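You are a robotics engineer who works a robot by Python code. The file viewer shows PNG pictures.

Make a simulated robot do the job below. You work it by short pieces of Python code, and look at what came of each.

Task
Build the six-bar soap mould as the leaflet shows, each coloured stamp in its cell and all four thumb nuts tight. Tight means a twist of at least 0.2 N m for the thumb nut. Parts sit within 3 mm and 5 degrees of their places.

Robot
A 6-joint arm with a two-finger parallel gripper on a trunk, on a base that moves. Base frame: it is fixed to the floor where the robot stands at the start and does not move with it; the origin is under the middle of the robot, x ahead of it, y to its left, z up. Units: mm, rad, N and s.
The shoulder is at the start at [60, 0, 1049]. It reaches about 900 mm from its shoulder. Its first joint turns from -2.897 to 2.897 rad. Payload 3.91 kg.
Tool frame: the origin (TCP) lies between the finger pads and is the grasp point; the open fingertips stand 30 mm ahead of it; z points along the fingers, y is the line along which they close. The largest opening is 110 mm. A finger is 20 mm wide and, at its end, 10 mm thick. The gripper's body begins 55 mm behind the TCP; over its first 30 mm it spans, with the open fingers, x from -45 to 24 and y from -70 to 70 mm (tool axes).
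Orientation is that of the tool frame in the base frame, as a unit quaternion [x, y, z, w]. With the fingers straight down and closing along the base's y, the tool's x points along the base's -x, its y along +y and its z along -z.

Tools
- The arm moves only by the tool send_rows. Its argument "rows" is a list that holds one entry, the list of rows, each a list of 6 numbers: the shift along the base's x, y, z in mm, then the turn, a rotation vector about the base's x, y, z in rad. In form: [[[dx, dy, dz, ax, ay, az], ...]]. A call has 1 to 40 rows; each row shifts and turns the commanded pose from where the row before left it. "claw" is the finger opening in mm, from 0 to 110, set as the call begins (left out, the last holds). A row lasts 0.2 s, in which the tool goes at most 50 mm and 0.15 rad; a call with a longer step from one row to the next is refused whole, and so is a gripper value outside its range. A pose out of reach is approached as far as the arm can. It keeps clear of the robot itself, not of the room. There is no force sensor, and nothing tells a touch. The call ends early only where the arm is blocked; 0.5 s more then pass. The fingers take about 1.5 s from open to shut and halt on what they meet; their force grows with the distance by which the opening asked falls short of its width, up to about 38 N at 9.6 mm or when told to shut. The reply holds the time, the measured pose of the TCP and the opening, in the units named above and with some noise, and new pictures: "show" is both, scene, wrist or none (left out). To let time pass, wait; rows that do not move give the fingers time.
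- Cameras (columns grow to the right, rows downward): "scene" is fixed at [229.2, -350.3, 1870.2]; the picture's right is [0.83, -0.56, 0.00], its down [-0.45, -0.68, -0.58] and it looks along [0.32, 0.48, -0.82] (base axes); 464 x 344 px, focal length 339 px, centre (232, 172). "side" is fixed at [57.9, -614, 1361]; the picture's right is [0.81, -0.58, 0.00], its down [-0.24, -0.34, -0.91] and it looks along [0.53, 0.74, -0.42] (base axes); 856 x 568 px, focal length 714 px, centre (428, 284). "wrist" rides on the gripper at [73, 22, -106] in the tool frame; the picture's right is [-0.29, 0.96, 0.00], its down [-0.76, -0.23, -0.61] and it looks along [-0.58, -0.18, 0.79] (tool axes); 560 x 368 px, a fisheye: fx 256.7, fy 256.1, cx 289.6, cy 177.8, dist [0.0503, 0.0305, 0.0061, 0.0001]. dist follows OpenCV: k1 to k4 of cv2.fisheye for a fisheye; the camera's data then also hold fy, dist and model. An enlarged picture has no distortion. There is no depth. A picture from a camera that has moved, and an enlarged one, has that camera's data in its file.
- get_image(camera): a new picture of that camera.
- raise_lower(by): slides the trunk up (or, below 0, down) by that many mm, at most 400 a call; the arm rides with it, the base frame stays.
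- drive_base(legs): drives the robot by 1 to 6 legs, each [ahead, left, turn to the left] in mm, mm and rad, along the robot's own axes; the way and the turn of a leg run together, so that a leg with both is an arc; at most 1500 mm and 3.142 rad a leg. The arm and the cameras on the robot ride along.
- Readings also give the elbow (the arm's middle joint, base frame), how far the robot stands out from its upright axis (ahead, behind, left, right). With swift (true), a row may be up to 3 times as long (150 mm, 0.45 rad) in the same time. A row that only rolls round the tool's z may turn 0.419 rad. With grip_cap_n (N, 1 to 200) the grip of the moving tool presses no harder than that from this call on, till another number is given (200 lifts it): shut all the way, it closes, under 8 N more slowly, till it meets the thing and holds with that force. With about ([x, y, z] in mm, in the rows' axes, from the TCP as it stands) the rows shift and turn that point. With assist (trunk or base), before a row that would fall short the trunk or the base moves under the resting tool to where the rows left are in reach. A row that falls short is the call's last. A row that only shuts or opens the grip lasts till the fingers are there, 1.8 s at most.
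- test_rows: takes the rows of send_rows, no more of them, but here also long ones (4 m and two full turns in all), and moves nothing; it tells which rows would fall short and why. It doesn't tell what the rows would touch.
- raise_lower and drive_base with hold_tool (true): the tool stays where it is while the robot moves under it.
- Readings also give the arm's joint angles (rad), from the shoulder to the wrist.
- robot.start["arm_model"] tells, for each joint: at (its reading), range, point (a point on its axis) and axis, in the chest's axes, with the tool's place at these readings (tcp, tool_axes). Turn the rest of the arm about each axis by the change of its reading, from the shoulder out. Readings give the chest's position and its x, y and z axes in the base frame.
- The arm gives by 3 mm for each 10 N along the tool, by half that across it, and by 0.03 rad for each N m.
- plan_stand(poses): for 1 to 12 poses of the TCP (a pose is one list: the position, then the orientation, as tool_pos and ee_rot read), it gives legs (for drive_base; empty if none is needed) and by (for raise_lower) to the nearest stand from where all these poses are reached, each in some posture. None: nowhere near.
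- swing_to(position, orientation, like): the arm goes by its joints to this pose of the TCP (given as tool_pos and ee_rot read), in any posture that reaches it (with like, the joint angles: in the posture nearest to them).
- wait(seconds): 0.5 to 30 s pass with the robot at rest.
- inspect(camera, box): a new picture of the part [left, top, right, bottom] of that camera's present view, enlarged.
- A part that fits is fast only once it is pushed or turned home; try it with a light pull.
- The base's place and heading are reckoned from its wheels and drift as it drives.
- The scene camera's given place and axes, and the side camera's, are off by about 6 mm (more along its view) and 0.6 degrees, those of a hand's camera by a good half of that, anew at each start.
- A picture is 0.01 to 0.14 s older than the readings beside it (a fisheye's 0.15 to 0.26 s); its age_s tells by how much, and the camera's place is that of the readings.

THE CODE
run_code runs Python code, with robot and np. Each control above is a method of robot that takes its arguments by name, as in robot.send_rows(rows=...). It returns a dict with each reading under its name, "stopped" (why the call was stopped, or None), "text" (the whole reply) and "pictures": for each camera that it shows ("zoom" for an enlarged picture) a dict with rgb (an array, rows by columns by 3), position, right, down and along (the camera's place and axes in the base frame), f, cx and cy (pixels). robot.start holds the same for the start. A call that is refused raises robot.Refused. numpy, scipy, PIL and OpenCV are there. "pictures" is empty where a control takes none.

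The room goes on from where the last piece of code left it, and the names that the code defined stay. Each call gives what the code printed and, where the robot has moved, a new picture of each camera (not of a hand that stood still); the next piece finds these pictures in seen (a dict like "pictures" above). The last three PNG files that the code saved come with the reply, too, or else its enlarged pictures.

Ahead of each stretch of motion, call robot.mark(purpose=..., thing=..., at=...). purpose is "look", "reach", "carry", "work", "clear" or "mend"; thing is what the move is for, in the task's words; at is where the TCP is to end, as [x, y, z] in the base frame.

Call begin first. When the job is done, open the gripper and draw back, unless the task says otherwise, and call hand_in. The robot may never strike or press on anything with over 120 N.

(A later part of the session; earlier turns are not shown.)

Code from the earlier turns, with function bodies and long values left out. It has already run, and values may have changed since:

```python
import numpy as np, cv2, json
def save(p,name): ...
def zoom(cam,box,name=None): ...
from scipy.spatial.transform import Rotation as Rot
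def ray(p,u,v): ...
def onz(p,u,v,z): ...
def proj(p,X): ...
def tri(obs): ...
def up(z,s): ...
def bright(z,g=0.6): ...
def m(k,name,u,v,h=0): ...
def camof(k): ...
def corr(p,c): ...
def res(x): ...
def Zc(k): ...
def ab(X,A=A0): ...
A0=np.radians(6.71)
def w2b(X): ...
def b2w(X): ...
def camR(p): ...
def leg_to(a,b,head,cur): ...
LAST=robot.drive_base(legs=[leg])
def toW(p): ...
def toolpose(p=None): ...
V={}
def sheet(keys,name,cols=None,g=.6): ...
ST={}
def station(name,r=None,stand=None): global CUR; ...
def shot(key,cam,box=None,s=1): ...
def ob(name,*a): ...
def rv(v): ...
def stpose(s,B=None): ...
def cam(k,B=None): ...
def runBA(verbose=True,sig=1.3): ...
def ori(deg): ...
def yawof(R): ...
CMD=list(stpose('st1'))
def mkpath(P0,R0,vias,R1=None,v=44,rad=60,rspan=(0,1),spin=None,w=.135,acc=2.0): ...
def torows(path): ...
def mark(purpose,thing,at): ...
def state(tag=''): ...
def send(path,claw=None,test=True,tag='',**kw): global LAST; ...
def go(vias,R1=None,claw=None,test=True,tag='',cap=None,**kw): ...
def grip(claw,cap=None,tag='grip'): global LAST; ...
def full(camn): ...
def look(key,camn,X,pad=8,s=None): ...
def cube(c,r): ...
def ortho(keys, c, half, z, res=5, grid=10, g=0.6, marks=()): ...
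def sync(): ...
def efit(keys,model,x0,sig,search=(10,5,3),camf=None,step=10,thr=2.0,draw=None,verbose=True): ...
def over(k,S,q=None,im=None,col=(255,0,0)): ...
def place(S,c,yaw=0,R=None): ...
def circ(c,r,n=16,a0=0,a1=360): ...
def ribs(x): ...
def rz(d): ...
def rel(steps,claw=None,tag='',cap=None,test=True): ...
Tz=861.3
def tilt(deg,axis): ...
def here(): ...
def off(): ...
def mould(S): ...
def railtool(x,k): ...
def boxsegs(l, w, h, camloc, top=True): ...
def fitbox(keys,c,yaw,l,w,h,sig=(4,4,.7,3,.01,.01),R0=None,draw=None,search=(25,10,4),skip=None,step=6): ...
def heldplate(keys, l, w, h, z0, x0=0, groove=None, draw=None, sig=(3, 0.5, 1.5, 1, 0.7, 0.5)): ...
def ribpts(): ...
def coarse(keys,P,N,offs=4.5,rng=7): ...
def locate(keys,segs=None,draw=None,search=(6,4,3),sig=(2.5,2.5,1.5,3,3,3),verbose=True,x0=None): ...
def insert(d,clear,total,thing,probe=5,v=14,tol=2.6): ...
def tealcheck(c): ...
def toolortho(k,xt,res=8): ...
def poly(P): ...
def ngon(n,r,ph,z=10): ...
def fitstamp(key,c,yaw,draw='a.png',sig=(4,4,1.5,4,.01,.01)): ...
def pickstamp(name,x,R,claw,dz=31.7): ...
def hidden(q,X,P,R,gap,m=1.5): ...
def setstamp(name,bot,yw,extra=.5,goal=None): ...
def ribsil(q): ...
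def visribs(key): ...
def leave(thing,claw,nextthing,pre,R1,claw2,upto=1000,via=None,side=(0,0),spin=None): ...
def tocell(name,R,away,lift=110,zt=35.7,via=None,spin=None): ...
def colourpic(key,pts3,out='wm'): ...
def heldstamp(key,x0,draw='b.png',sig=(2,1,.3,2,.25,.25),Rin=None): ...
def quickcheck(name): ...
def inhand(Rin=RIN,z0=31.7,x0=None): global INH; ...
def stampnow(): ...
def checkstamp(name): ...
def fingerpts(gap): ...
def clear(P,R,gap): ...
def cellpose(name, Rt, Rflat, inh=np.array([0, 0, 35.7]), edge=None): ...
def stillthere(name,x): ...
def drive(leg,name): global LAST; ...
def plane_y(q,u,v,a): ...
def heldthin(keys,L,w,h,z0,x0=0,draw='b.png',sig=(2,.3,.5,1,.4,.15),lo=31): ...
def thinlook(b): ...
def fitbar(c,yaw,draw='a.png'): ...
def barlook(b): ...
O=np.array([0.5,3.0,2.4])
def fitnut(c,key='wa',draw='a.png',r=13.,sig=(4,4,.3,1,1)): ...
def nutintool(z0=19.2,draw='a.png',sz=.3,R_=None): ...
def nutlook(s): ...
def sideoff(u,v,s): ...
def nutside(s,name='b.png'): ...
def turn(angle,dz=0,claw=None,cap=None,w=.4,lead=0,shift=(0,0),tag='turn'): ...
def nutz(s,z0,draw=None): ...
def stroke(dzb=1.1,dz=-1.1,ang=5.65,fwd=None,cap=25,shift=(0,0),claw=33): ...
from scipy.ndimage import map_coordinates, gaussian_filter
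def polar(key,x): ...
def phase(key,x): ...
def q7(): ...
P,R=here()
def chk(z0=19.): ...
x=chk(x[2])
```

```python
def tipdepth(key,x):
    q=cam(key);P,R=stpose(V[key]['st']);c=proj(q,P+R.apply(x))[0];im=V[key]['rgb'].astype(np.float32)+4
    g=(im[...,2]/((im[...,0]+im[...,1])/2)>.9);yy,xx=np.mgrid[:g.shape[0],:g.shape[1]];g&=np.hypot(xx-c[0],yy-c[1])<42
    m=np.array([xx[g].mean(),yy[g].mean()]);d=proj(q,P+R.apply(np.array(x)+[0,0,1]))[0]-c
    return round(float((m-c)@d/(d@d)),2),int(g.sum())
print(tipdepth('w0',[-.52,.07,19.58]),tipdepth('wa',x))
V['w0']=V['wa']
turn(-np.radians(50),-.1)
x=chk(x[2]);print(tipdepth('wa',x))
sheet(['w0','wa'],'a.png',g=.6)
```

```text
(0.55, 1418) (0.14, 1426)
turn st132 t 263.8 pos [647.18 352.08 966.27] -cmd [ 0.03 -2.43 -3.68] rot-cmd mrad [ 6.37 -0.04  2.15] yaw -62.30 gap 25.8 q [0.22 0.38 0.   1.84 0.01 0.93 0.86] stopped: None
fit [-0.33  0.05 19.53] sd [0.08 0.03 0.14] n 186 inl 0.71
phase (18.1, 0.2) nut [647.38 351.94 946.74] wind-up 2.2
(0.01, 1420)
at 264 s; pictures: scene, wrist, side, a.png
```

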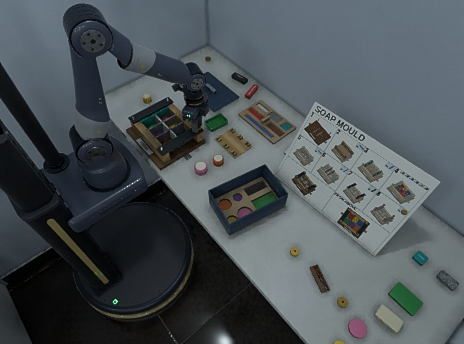

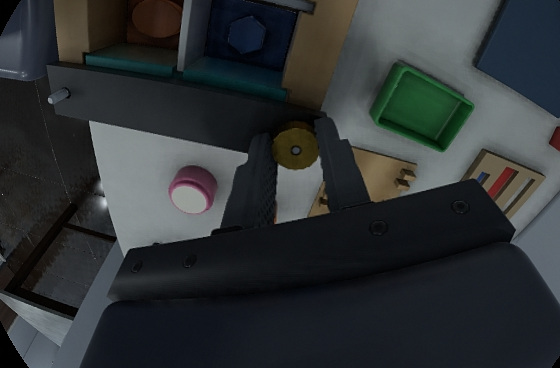

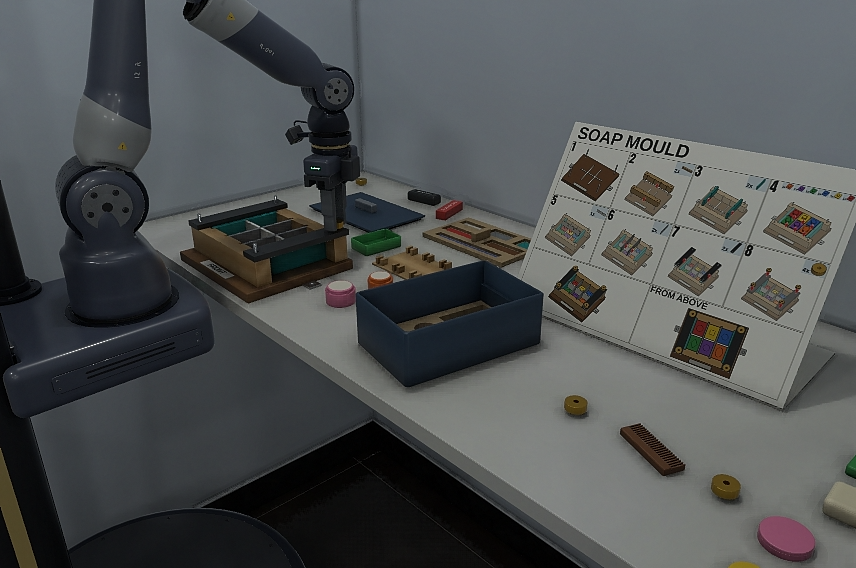

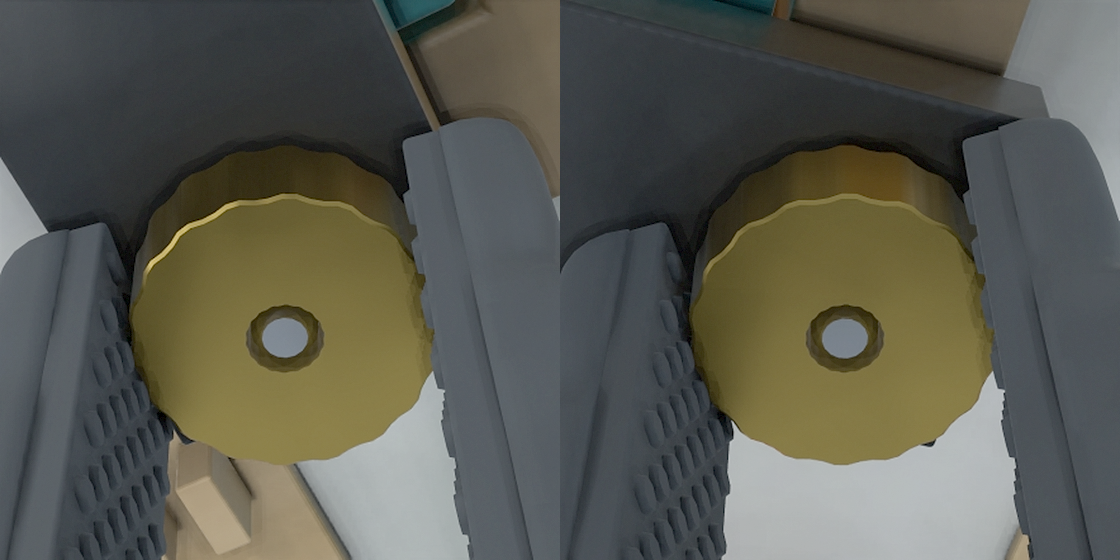

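```python
V['w0']=V['wa']
turn(-np.radians(110),-.3)
x=chk(x[2]);print(tipdepth('wa',x))
sheet(['w0','wa'],'a.png',g=.6);nutz('BR',947.);nutside('BR','b.png')
```

```text
turn st133 t 265.9 pos [647.74 351.54 967.26] -cmd [ 0.58 -2.98 -2.39] rot-cmd mrad [-2.97  1.87  7.96] yaw -171.97 gap 25.7 q [ 0.22  0.38  0.    1.84 -0.    0.93  2.78] stopped: None
fit [-0.64  0.01 20.58] sd [0.08 0.03 0.14] n 186 inl 0.72
phase (3.2, 0.18) nut [647.06 351.38 946.68] wind-up 8.0
(-0.25, 1394)
nut top 946.74, gap to bar -0.96
at 266 s; pictures: scene, wrist, side, a.png, b.png
```

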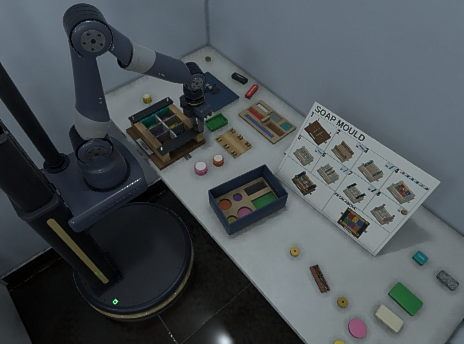

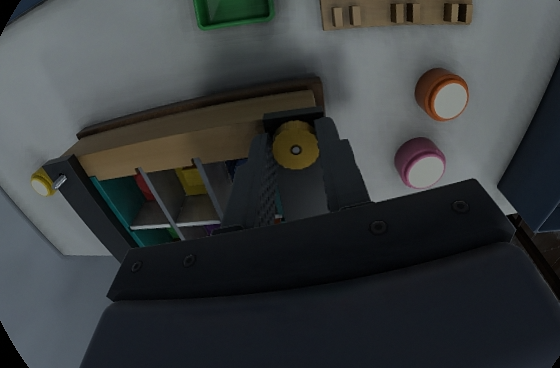

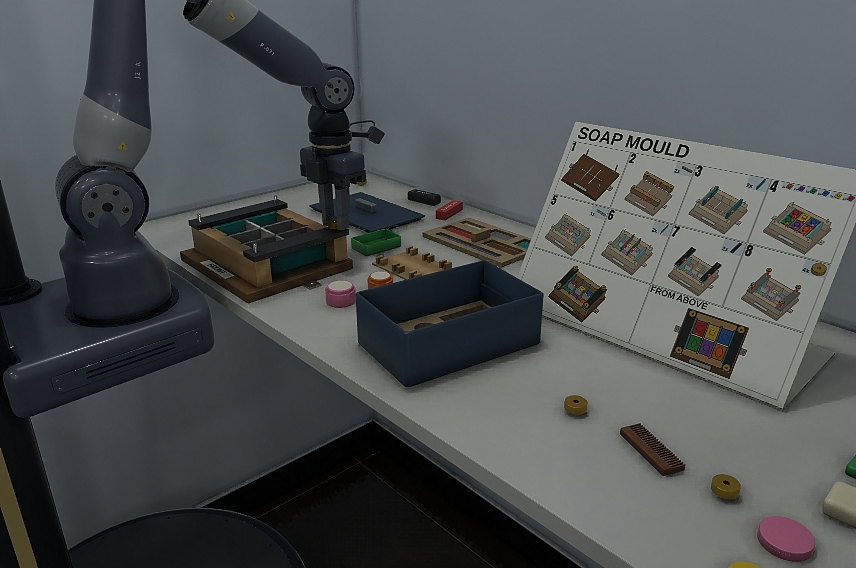

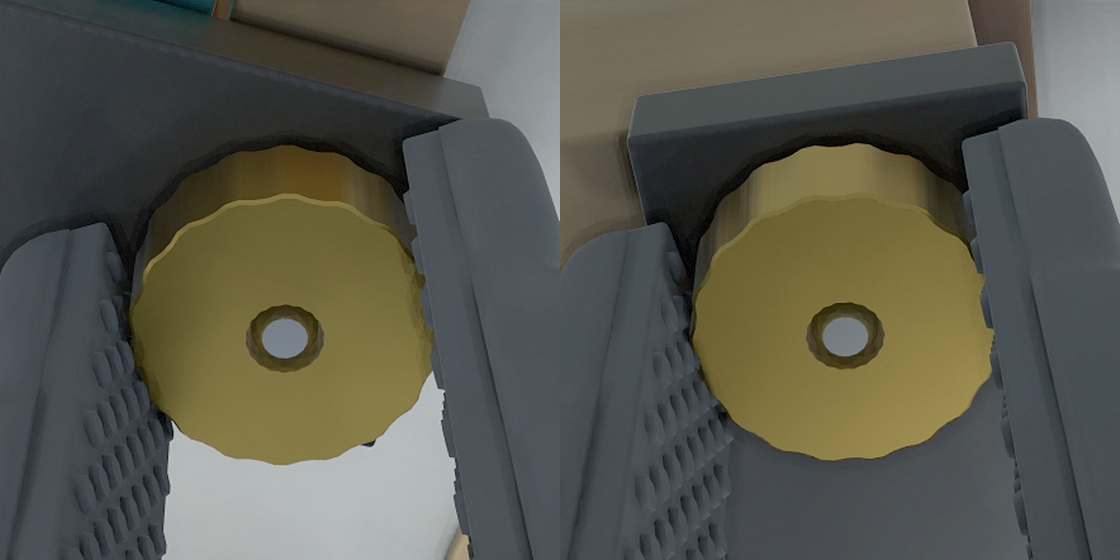

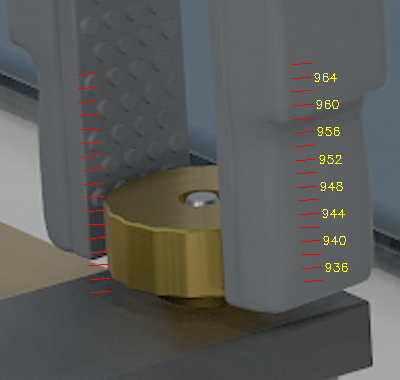

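```python
for i in range(4):
    r=robot.get_image(camera='wrist');print({k:r[k] for k in r if k in('clock','tool_pos','ee_rot','joint angles','finger_gap')})
print(r['text'][:600]);print(LAST['text'])
```

```text
{}
{}
{}
{}
taken
clock: 265.9
tool_pos: [602.8, 427.8, 967.6]
ee_rot: [0.992, 0.129, -0.001, 0.0]
finger_gap: 25.7
joint angles: [0.22, 0.375, 0.0, 1.84, -0.002, 0.927, 2.784]
elbow: [352.2, 454.0, 1398.8]
joints allow a turn about the tool's z of: [0.175, -5.76]
trunk travel left (down, up): [-488.0, 102.0]
robot x, y, heading: [185.5, 452.7, 0.116]
stands out: [510.0, 296.0, 296.0, 296.0]
chest position: [189.0, 456.6, 1048.8]
chest axes: [[0.9933, 0.1156, -0.0006], [-0.1156, 0.9933, -0.0006], [0.0005, 0.0007, 1.0]]
at 266 s; pictures: none, as the robot has not moved
```

```python
V['w0']=V['wa']
print({k:v for k,v in ST['st133'].items()})
turn(-np.radians(10),0,claw=0,cap=34,w=.1,lead=1)
x=chk(x[2]);print(tipdepth('wa',x),LAST['joint angles'],yawof(CMD[1]))
sheet(['w0','wa'],'a.png',g=.6)
shot('f0','wrist');shot('f1','wrist',[330,30,500,200]);shot('f2','wrist',[20,110,190,280])
```

```text
{'Pc': array([647.35, 351.9 , 966.92]), 'Rc': Rotation.from_matrix(array([[ 0.99,  0.14, -0.  ],
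                            [ 0.14, -0.99, -0.01],
                            [-0.  ,  0.01, -1.  ]])), 'P': array([648.  , 353.17, 967.26]), 'R': Rotation.from_matrix(array([[ 0.99,  0.14, -0.  ],
                            [ 0.14, -0.99, -0.  ],
                            [-0.  ,  0.  , -1.  ]])), 'P2': array([648.66, 354.44, 967.6 ]), 'R2': Rotation.from_matrix(array([[ 0.99,  0.14, -0.  ],
                            [ 0.14, -0.99, -0.  ],
                            [-0.  , -0.  , -1.  ]])), 'stand': 'S3', 'gap': 25.7}
turn st134 t 267.0 pos [647.04 351.17 966.27] -cmd [-0.11 -3.35 -3.38] rot-cmd mrad [ 0.15 -3.38 10.4 ] yaw 178.17 gap 25.9 q [0.22 0.37 0.   1.85 0.   0.92 2.95] stopped: None
fit [ 0.68 -0.02 20.43] sd [0.08 0.03 0.14] n 187 inl 0.69
phase (15.4, 0.18) nut [647.8  351.17 945.85] wind-up 10.4
(-0.25, 1394) [0.222, 0.372, 0.0, 1.847, 0.002, 0.92, 2.948] 177.5718173633694
at 267 s; pictures: scene, wrist, side, a.png
```

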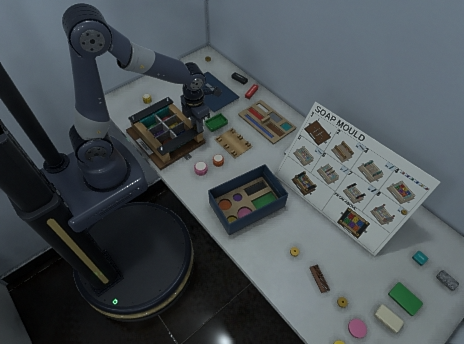

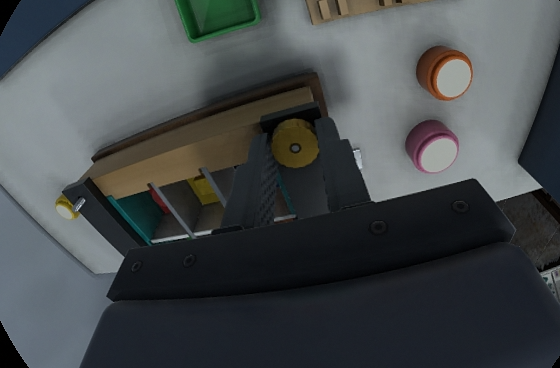

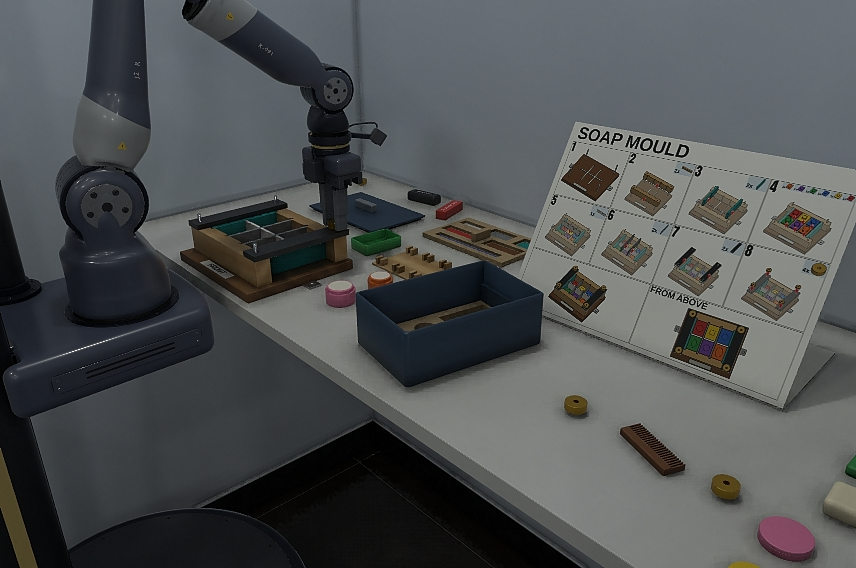

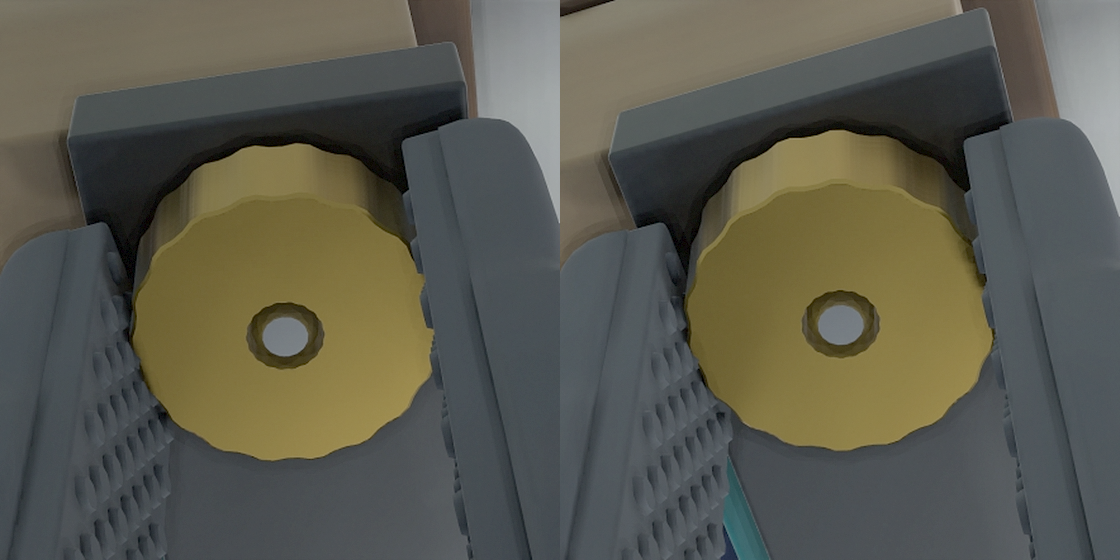

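```python
mark('clear','thumb nut (back right)',[CMD[0][0],CMD[0][1],1000])
grip(38)
print(LAST['joint angles'])
shot('g0','wrist');shot('g1','wrist',[330,30,500,200]);shot('g2','wrist',[20,110,190,280])
def unwind(pairs):
    # small motion of the hand between two sets of wrist pictures, from tracked corners of the still scene
    A=[];b=[]
    for k0,k1 in pairs:
        q=cam(k0);P,R=stpose(V[k0]['st'])
        i0,i1=[cv2.GaussianBlur(cv2.cvtColor(V[k]['rgb'],cv2.COLOR_RGB2GRAY),(0,0),1.2) for k in(k0,k1)]
        i1=np.clip(i1*(i0.mean()/i1.mean()),0,255).astype(np.uint8)
        p=cv2.goodFeaturesToTrack(i0,150,.02,12,blockSize=9);p1,s,e=cv2.calcOpticalFlowPyrLK(i0,i1,p,None,winSize=(25,25))
        for u,v,ok in zip(p[:,0],p1[:,0],s[:,0]):
            if not ok or np.linalg.norm(v-u)<.5: continue
            X=onz(q,u[0],u[1],885.)
            if np.linalg.norm(X[:2]-P[:2])>400: continue
            J=[]
            for j in range(6):
                d=np.zeros(6);d[j]=1e-3 if j>2 else .1
                J.append((proj(q,P+rv(-d[3:]).apply(X-P-d[:3]))[0]-proj(q,X)[0])/d[j])
            A.append(np.array(J).T);b.append(v-u)
    A=np.array(A);b=np.array(b);w=np.ones(len(b))
    pr=np.diag([1/2,1/2,1/2,1/.004,1/.004,1/.05])*.3
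    for it in range(20):
        M=np.vstack([(A*w[:,None,None]).reshape(-1,6),pr]);y=np.r_[(b*w[:,None]).ravel(),np.zeros(6)]
        x=np.linalg.lstsq(M,y,rcond=None)[0];r=np.linalg.norm(A@x-b,axis=1);w=1/np.sqrt(1+(r/.4)**2)
    print('n',len(b),'med res %.2f'%np.median(r),'shift',x[:3],'rot mrad',x[3:]*1000,'=> twist %.2f N m'%(-x[5]/.03));return x
```

```text
grip st135 t 268.2 pos [646.8  349.87 966.06] -cmd [-0.35 -4.65 -3.59] rot-cmd mrad [-2.62 -2.   -0.72] yaw 177.53 gap 37.7 q [0.22 0.38 0.   1.84 0.   0.92 2.96] stopped: None
[0.223, 0.375, 0.0, 1.845, 0.002, 0.918, 2.958]
at 268 s; pictures: scene, wrist, side, 815_zoom.png, 816_zoom.png
```

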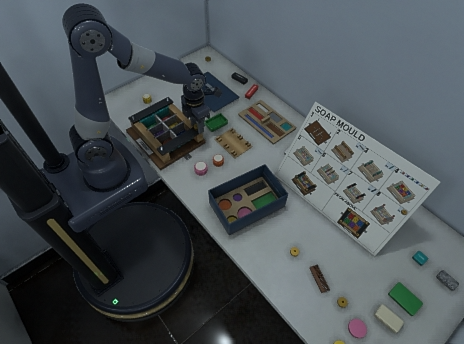

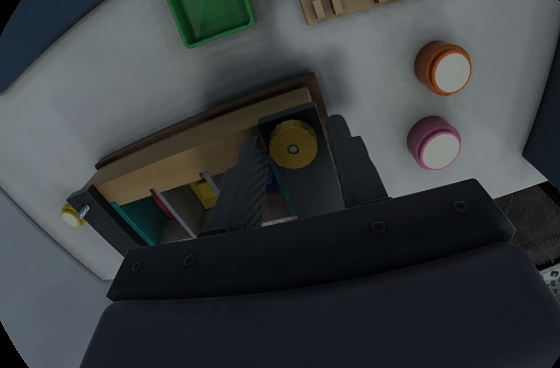

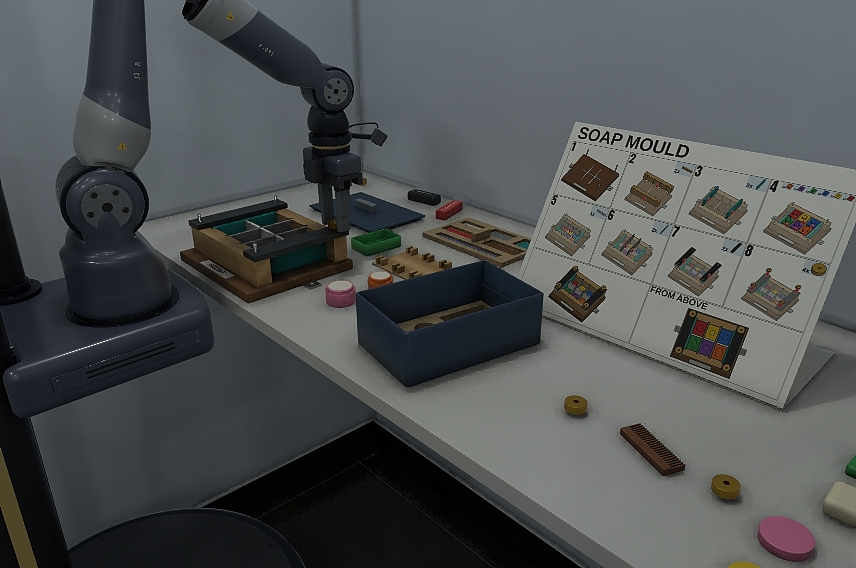

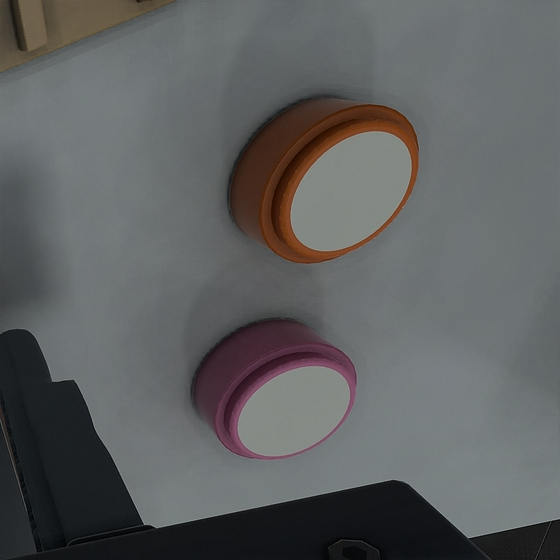

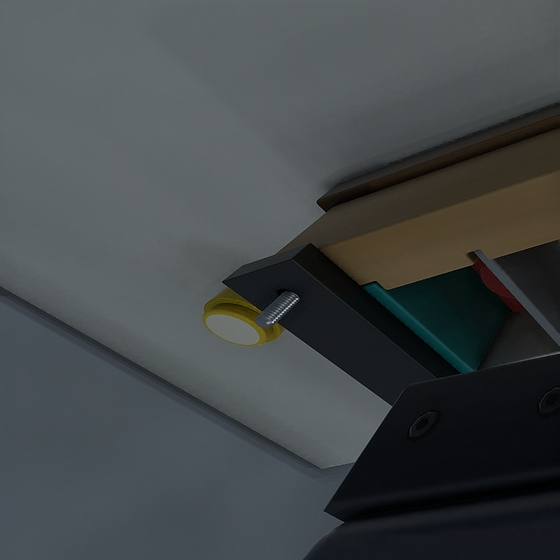

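```python
unwind([('f0','g0')]);unwind([('f1','g1'),('f2','g2')])
```

```text
n 53 med res 5.67 shift [-0.27 -1.63 -0.96] rot mrad [-0.01  0.   -3.74] => twist 0.12 N m
n 38 med res 10.17 shift [ 7.91  1.11 -3.05] rot mrad [-0.    0.01 -4.45] => twist 0.15 N m
at 268 s; pictures: none, as the robot has not moved
```

```python
def unwind(pairs,zz=885.):
    A=[];b=[]
    for k0,k1 in pairs:
        q=cam(k0);P,R=stpose(V[k0]['st'])
        i0,i1=[cv2.GaussianBlur(cv2.cvtColor(V[k]['rgb'],cv2.COLOR_RGB2GRAY),(0,0),1.2) for k in(k0,k1)]
        i1=np.clip(i1*(i0.mean()/i1.mean()),0,255).astype(np.uint8)
        p=cv2.goodFeaturesToTrack(i0,150,.02,12,blockSize=9);p1,s,e=cv2.calcOpticalFlowPyrLK(i0,i1,p,None,winSize=(25,25),maxLevel=4)
        for u,v,ok in zip(p[:,0],p1[:,0],s[:,0]):
            if not ok or np.linalg.norm(v-u)<.5: continue
            X=onz(q,u[0],u[1],zz)
            if np.linalg.norm(X[:2]-P[:2])>400: continue
            J=[]
            for j in range(6):
                d=np.zeros(6);d[j]=1e-3 if j>2 else .1
                J.append((proj(q,P+Rot.from_rotvec(-d[3:]).apply(X-P-d[:3]))[0]-proj(q,X)[0])/d[j])
            A.append(np.array(J).T);b.append(v-u)
    A=np.array(A);b=np.array(b);w=np.ones(len(b))
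    pr=np.diag([1/2,1/2,1/2,1/.004,1/.004,1/.1])*.3
    for it in range(30):
        M=np.vstack([(A*w[:,None,None]).reshape(-1,6),pr]);y=np.r_[(b*w[:,None]).ravel(),np.zeros(6)]
        x=np.linalg.lstsq(M,y,rcond=None)[0];r=np.linalg.norm(A@x-b,axis=1);w=1/np.sqrt(1+(r/.4)**2)
    print('n',len(b),'med res %.2f'%np.median(r),'shift',x[:3],'rot mrad',x[3:]*1000,'=> twist %.2f N m'%(-x[5]/.03));return x
unwind([('f0','g0')]);unwind([('f1','g1'),('f2','g2')])
sheet(['f0','g0'],'a.png',g=.7)
```

```text
n 53 med res 0.71 shift [ 0.02 -1.19 -0.87] rot mrad [ -2.46  -0.18 -38.4 ] => twist 1.28 N m
n 38 med res 2.19 shift [-0.04 -1.19 -0.83] rot mrad [ -2.77  -1.7  -37.5 ] => twist 1.25 N m
at 268 s; pictures: a.png
```

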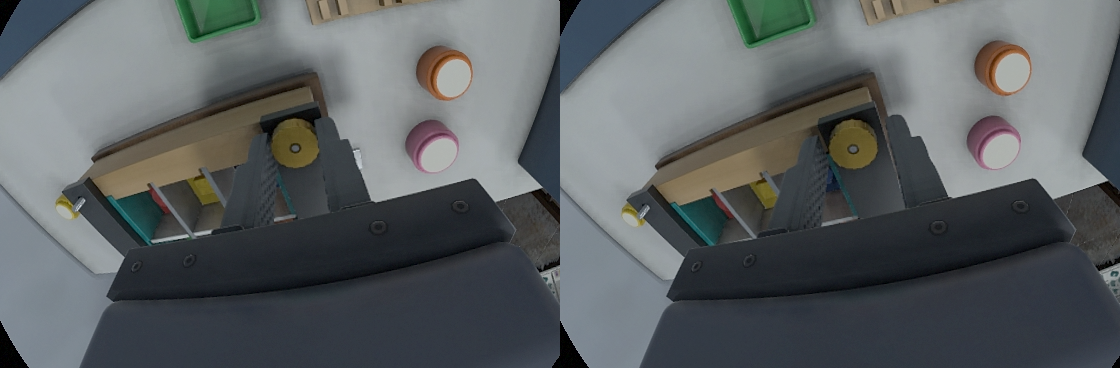

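```python
def wind():
    # wind-up in mrad from the joints (q1+q7 against the commanded yaw) and from the pose reading
    q=LAST['joint angles'];h=LAST['robot x, y, heading'][2]-A0;c=np.radians(yawof(CMD[1]))
    wrap=lambda a:(a+np.pi)%(2*np.pi)-np.pi
    Rm=Rot.from_rotvec([0,0,-A0])*Rot.from_quat(LAST['ee_rot'])
    return round(wrap(h-q[0]-q[6]-c)*1000,1),round((Rm*CMD[1].inv()).as_rotvec()[2]*1000,1)
print(wind())
mark('work','thumb nut (back right)',CMD[0]+[0,-0,0])
turn(np.radians(45),-.5,claw=31,w=.3);print(wind())
grip(0,200);print(wind());x=chk(19.5)
for i in range(3):
    turn(-np.radians(15),0,w=.2);print('  wind',wind())
x=chk(x[2]);print(tipdepth('wa',x),V['wa']['age_s'])
```

```text
(np.float64(1.9), np.float64(-0.7))
turn st136 t 269.4 pos [646.67 351.01 967.28] -cmd [-0.48 -3.51 -1.87] rot-cmd mrad [-3.64 -2.19  3.39] yaw -137.23 gap 30.9 q [ 0.22  0.37  0.    1.84 -0.    0.92  2.17] stopped: None
(np.float64(2.5), np.float64(4.5))
grip st137 t 269.9 pos [647.64 350.8  965.79] -cmd [ 0.49 -3.72 -3.36] rot-cmd mrad [-4.11 -0.52  3.6 ] yaw -137.22 gap 25.4 q [ 0.22  0.38  0.    1.84 -0.    0.92  2.17] stopped: None
(np.float64(2.5), np.float64(4.5))
fit [ 0.23  0.07 19.53] sd [0.08 0.03 0.14] n 187 inl 0.69
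phase (17.9, 0.24) nut [647.87 350.82 946.26] wind-up 3.6
turn st138 t 270.8 pos [646.84 350.74 966.01] -cmd [-0.31 -3.78 -3.14] rot-cmd mrad [-2.2   1.61  8.48] yaw -151.94 gap 25.8 q [ 0.22  0.38  0.    1.84 -0.    0.92  2.43] stopped: None
  wind (np.float64(6.3), np.float64(9.1))
turn st139 t 271.9 pos [647.67 351.7  966.  ] -cmd [ 0.51 -2.82 -3.15] rot-cmd mrad [-6.87  2.04  4.66] yaw -167.16 gap 24.8 q [ 0.22  0.38  0.    1.84 -0.01  0.92  2.7 ] stopped: None
  wind (np.float64(3.1), np.float64(5.3))
turn st140 t 272.9 pos [648.   351.05 965.86] -cmd [ 0.85 -3.47 -3.29] rot-cmd mrad [-2.16  3.65 14.08] yaw 178.38 gap 25.1 q [ 0.22  0.38  0.    1.84 -0.    0.93  2.95] stopped: None
  wind (np.float64(14.9), np.float64(13.3))
fit [-0.17  0.   19.61] sd [0.08 0.03 0.14] n 187 inl 0.72
phase (5.6, 0.18) nut [647.76 351.01 946.25] wind-up 14.1
(-0.26, 1398) 0.211
at 273 s; pictures: scene, wrist, side, 823_zoom.png, 833_zoom.png
```

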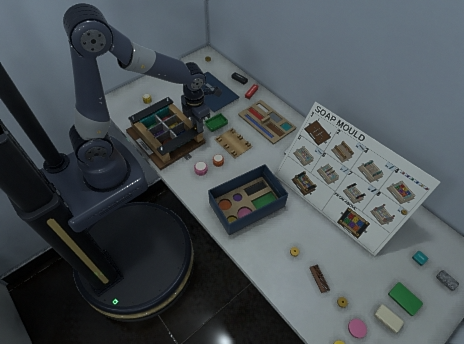

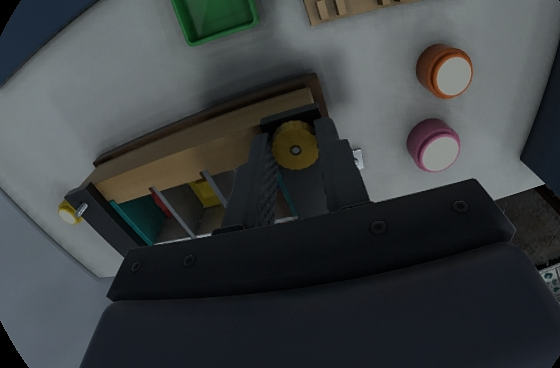

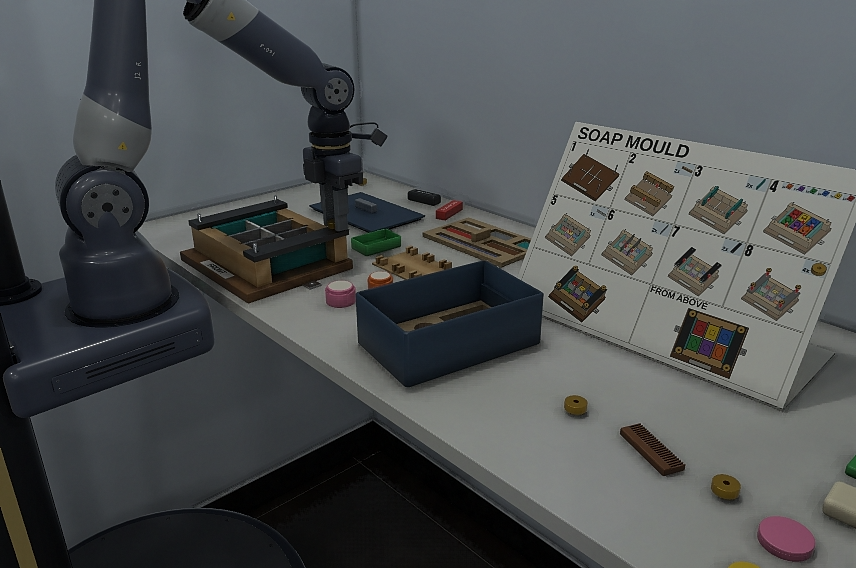

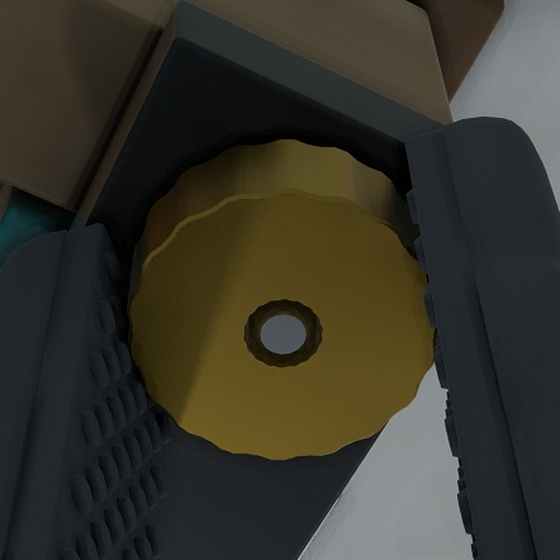

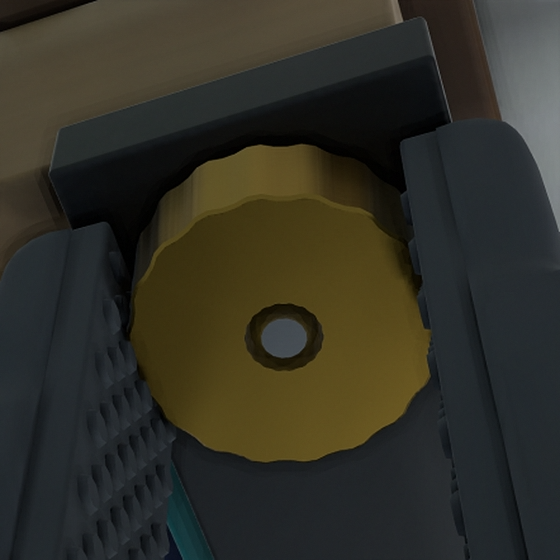

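```python
NF=np.array([983.,727.,875.3])
look('da','side',cube(NF-[0,0,5],40));look('sa','scene',cube(NF-[0,0,5],40));sheet(['da','sa'],'a.png',g=.6)
def lean(az,th):
    a=np.radians(az);return Rot.from_rotvec(-np.radians(th)*np.array([-np.sin(a),np.cos(a),0]))*ori(az)
for th in(12,14,16,18,20,22):
    R1=lean(23.4,th);zt=R1.apply([0,0,1]);tip=np.array([983,727,Tz+1.8+10*np.sin(np.radians(th))]);G=tip-zt*30
    out=[]
    for P_ in(G,G-zt*42,G+[0,0,25]):
        path=[tuple(CMD),(CMD[0]+[0,0,60],CMD[1]),(CMD[0]+[0,0,60],rz(100)*CMD[1]),(P_+O,R1)]
        out.append(robot.test_rows(rows=[torows(path)])['text'][:150].replace('\n',' '))
    print(th,G,*out,sep='\n    ')
```

```text
12
    [977.28 724.52 894.52]
    every row is in reach
    every row is in reach
    every row is in reach
14
    [976.34 724.12 894.63]
    every row is in reach
    every row is in reach
    every row is in reach
16
    [975.41 723.72 894.69]
    every row is in reach
    every row is in reach
    every row is in reach
18
    [974.49 723.32 894.72]
    every row is in reach
    every row is in reach
    every row is in reach
20
    [973.58 722.93 894.71]
    every row is in reach
    every row is in reach
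    every row is in reach
22
    [972.69 722.54 894.66]
    every row is in reach
    every row is in reach
    every row is in reach
at 273 s; pictures: scene, wrist, side, a.png
```

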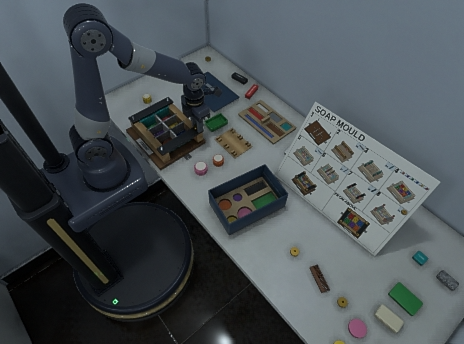

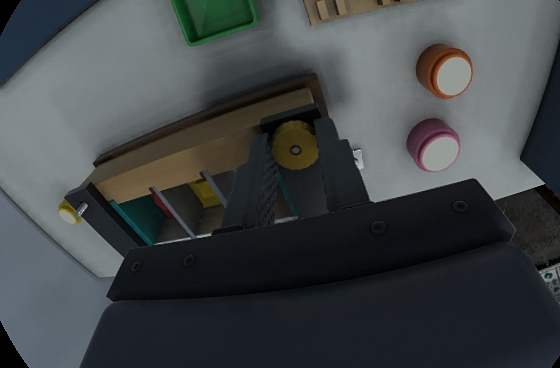

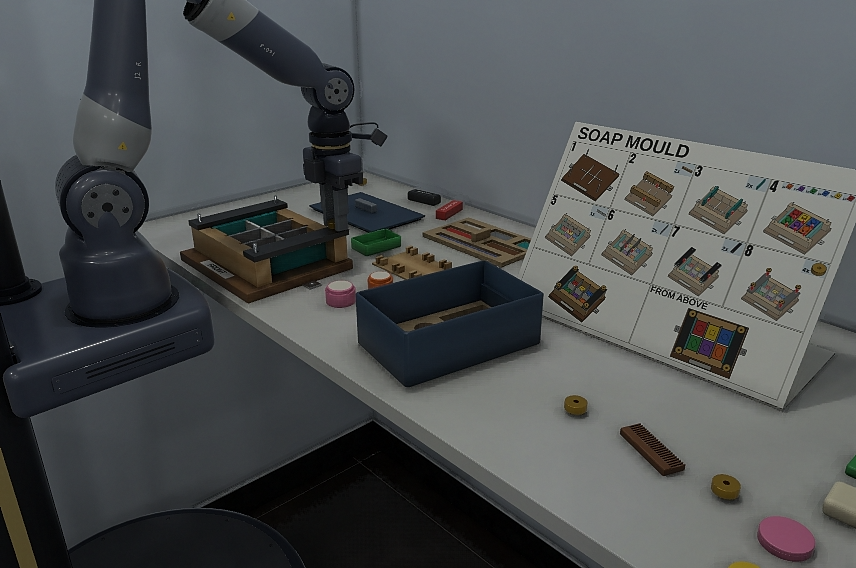

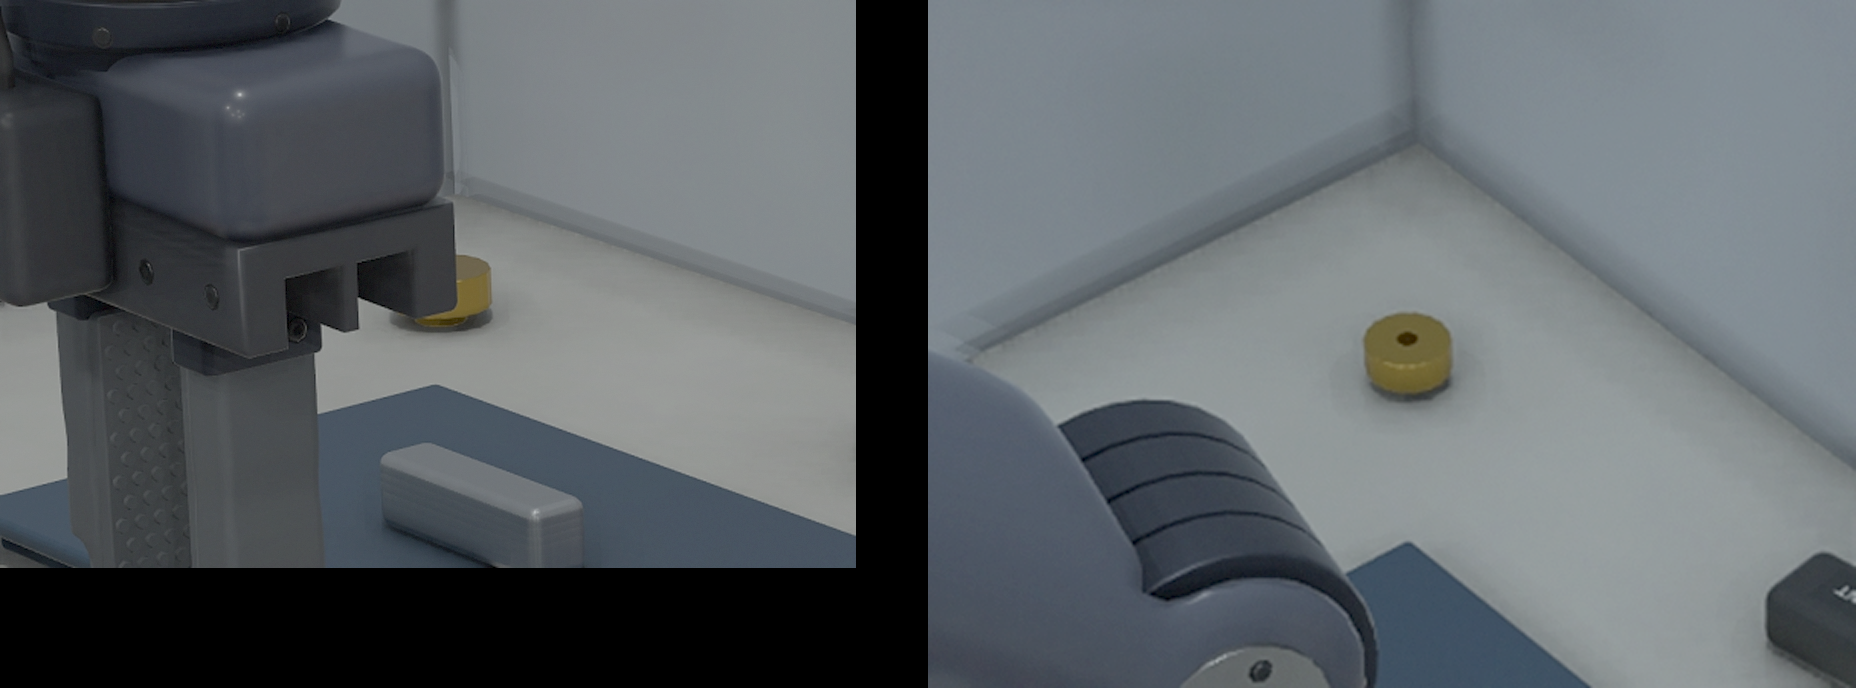

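```python
print(onz(cam('sa'),479,338,875.))
TH=14;AZ=23.4
R1=lean(AZ,TH);zt=R1.apply([0,0,1]);tip=np.array([983,727,Tz+2+10*np.sin(np.radians(TH))]);G=tip-zt*30;pre=G-zt*40
mark('clear','thumb nut (back right)',[CMD[0][0],CMD[0][1],1000])
grip(38)
mark('reach','thumb nut (far one)',pre)
sp=np.radians((AZ-yawof(CMD[1]))%360);print(np.degrees(sp))
go([[CMD[0][0],CMD[0][1],1015],pre-zt*70+O+[-20,-15,0],pre+O],R1,rad=45,rspan=(.07,.93),spin=sp)
x=fitnut([983,727,875.],sig=(6,6,.3,1,1));print(x)
```

```text
[982.42 720.62 875.  ]
grip st141 t 273.6 pos [647.48 351.15 966.43] -cmd [ 0.33 -3.37 -2.72] rot-cmd mrad [-2.51  3.36 -2.92] yaw 177.40 gap 38.2 q [ 0.22  0.38  0.    1.84 -0.    0.93  2.97] stopped: None
205.8281826366306
 st142 t 281.4 pos [967.74 719.11 933.1 ] -cmd [-0.22 -4.16 -2.94] rot-cmd mrad [-2.8   2.81  2.4 ] yaw 23.56 gap 38.2 q [-0.41  1.3   0.    0.31 -0.    1.29 -0.  ] stopped: None
fit [983.03 725.39 875.13  13.36   3.43] sd [0.22 0.06 0.29 0.04 0.03] n 227 inl 0.67
[983.03 725.39 875.13  13.36   3.43]
at 281 s; pictures: scene, wrist, side, a.png
```

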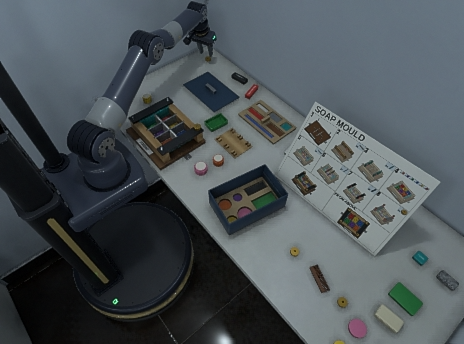

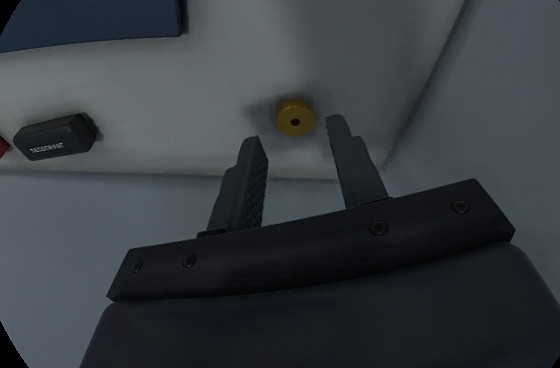

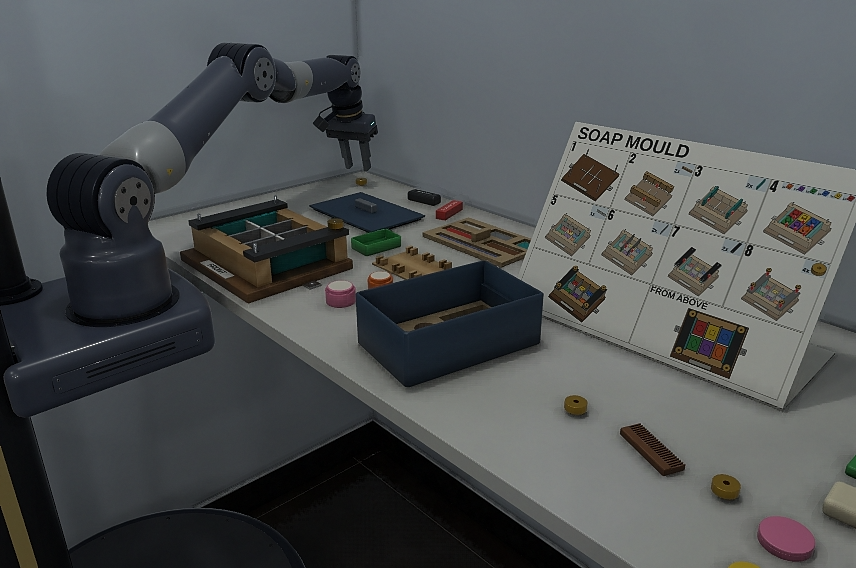

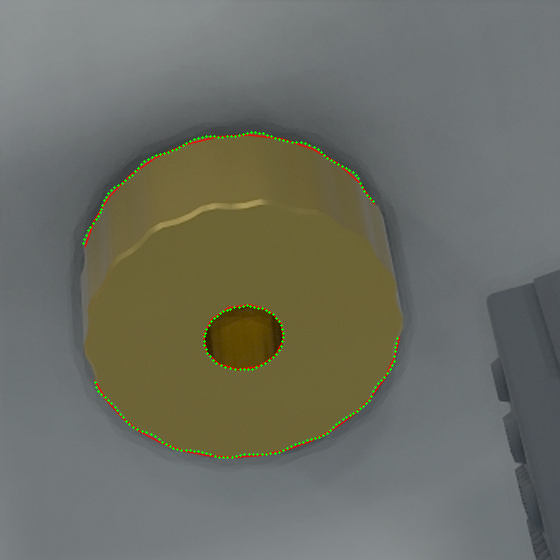

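```python
NF=x[:3].copy();u=np.array([np.cos(np.radians(AZ)),np.sin(np.radians(AZ)),0])
tip=np.array([NF[0],NF[1],Tz+2+10*np.sin(np.radians(TH))])+u*1.0;G=tip-zt*30;o=(off()+O)/2;print(G,o)
mark('reach','thumb nut (far one)',G)
go([G+o],v=22)
def nutheld(Rn,guess,sz=2,draw='a.png'):
    # top centre of a nut whose axis stands as Rn says, in the tool frame
    shot('wa','wrist',[255,100,335,185]);P,R=here();q=cam('wa');gap=LAST['finger_gap']
    c0=P+R.apply(guess);d=Rn.inv().apply(c0-q['position']);az=np.degrees(np.arctan2(d[1],d[0]))
    S=circ([0,0,0],13.4,16,az-80,az+80)+circ([0,0,0],3.44,12)+circ([0,0,-9.5],13.4,12,az+110,az+250)
    S=[s for s in S if not hidden(q,c0+Rn.apply((s[0]+s[1])/2),P,R,gap,1.)]
    return efit(['wa'],lambda x,k:place(S,P+R.apply(x),R=Rn),list(guess),[3,3,sz],search=(35,14,6,3),step=4,draw=draw)
P,R=here();g=R.inv().apply(NF-P);print(g);x=nutheld(Rot.identity(),g);print(P+R.apply(x))
```

```text
[977.28 722.91 894.83] [0.36 3.58 2.67]
 st143 t 282.6 pos [977.55 721.69 894.33] -cmd [-0.1  -4.8  -3.17] rot-cmd mrad [-2.79  2.96  2.66] yaw 23.57 gap 38.2 q [-0.41  1.4   0.    0.23  0.    1.28 -0.  ] stopped: None
[-1.74  1.23 20.2 ]
fit [-1.46  1.97 23.28] sd [0.08 0.03 0.14] n 208 inl 0.72
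[983.15 726.25 872.07]
at 283 s; pictures: scene, wrist, side, a.png
```

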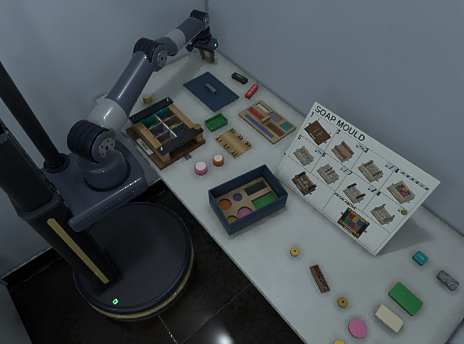

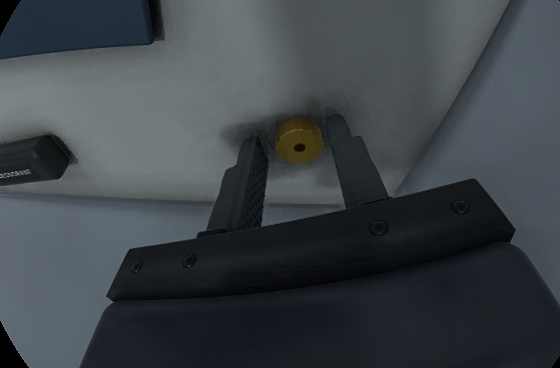

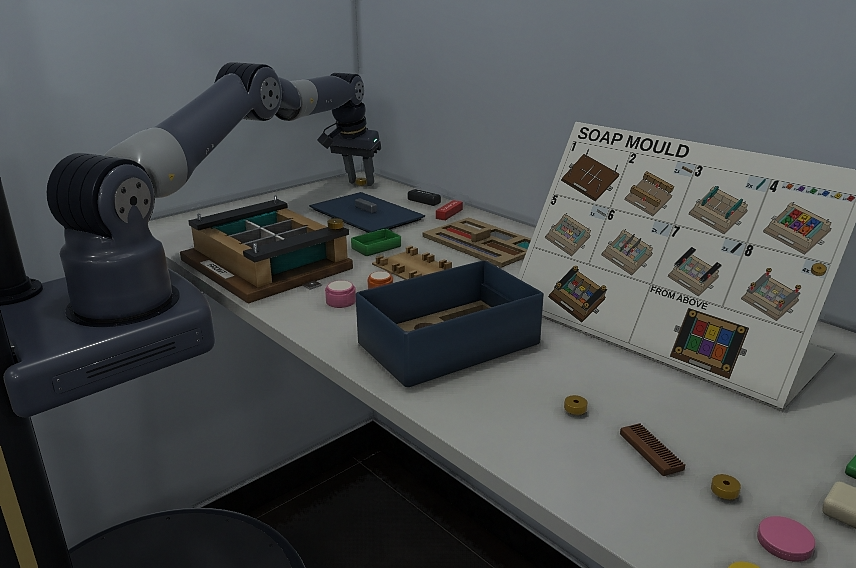

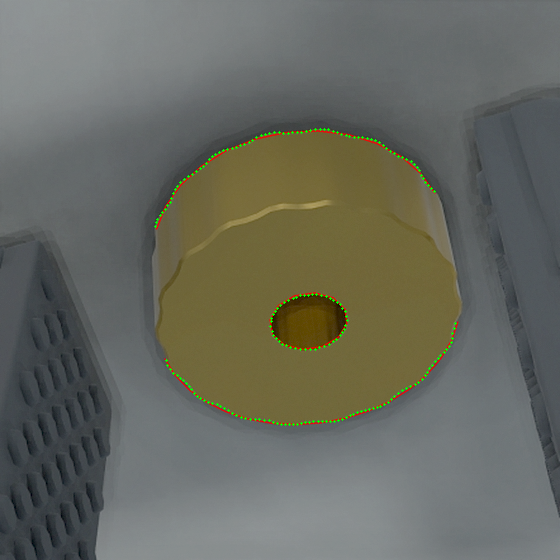

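```python
t_=CMD[1].apply([0,1,0])*1.7
rel([[t_[0],t_[1],0]],claw=0,cap=200);grip(0)
x=nutheld(Rot.identity(),[-1.5,0,21]);P,R=here();print(P+R.apply(x))
look('da','side',cube(NF-[0,0,5],30));sheet(['da'],'b.png',g=.5)
```

```text
st144 t 283.2 pos [976.05 723.8  894.63] -cmd [-0.92 -4.25 -2.87] rot-cmd mrad [-3.39  4.36  2.8 ] yaw 23.58 gap 24.8 q [-0.41  1.4   0.    0.22 -0.    1.28  0.  ] stopped: None
grip st145 t 283.5 pos [976.09 723.76 894.63] -cmd [-0.87 -4.29 -2.87] rot-cmd mrad [-3.25  4.38  2.85] yaw 23.58 gap 24.8 q [-0.41  1.4   0.    0.22 -0.    1.28  0.  ] stopped: None
fit [-1.65 -0.   21.56] sd [0.09 0.04 0.15] n 169 inl 0.72
[982.25 726.42 874.08]
at 284 s; pictures: scene, wrist, side, a.png, b.png
```

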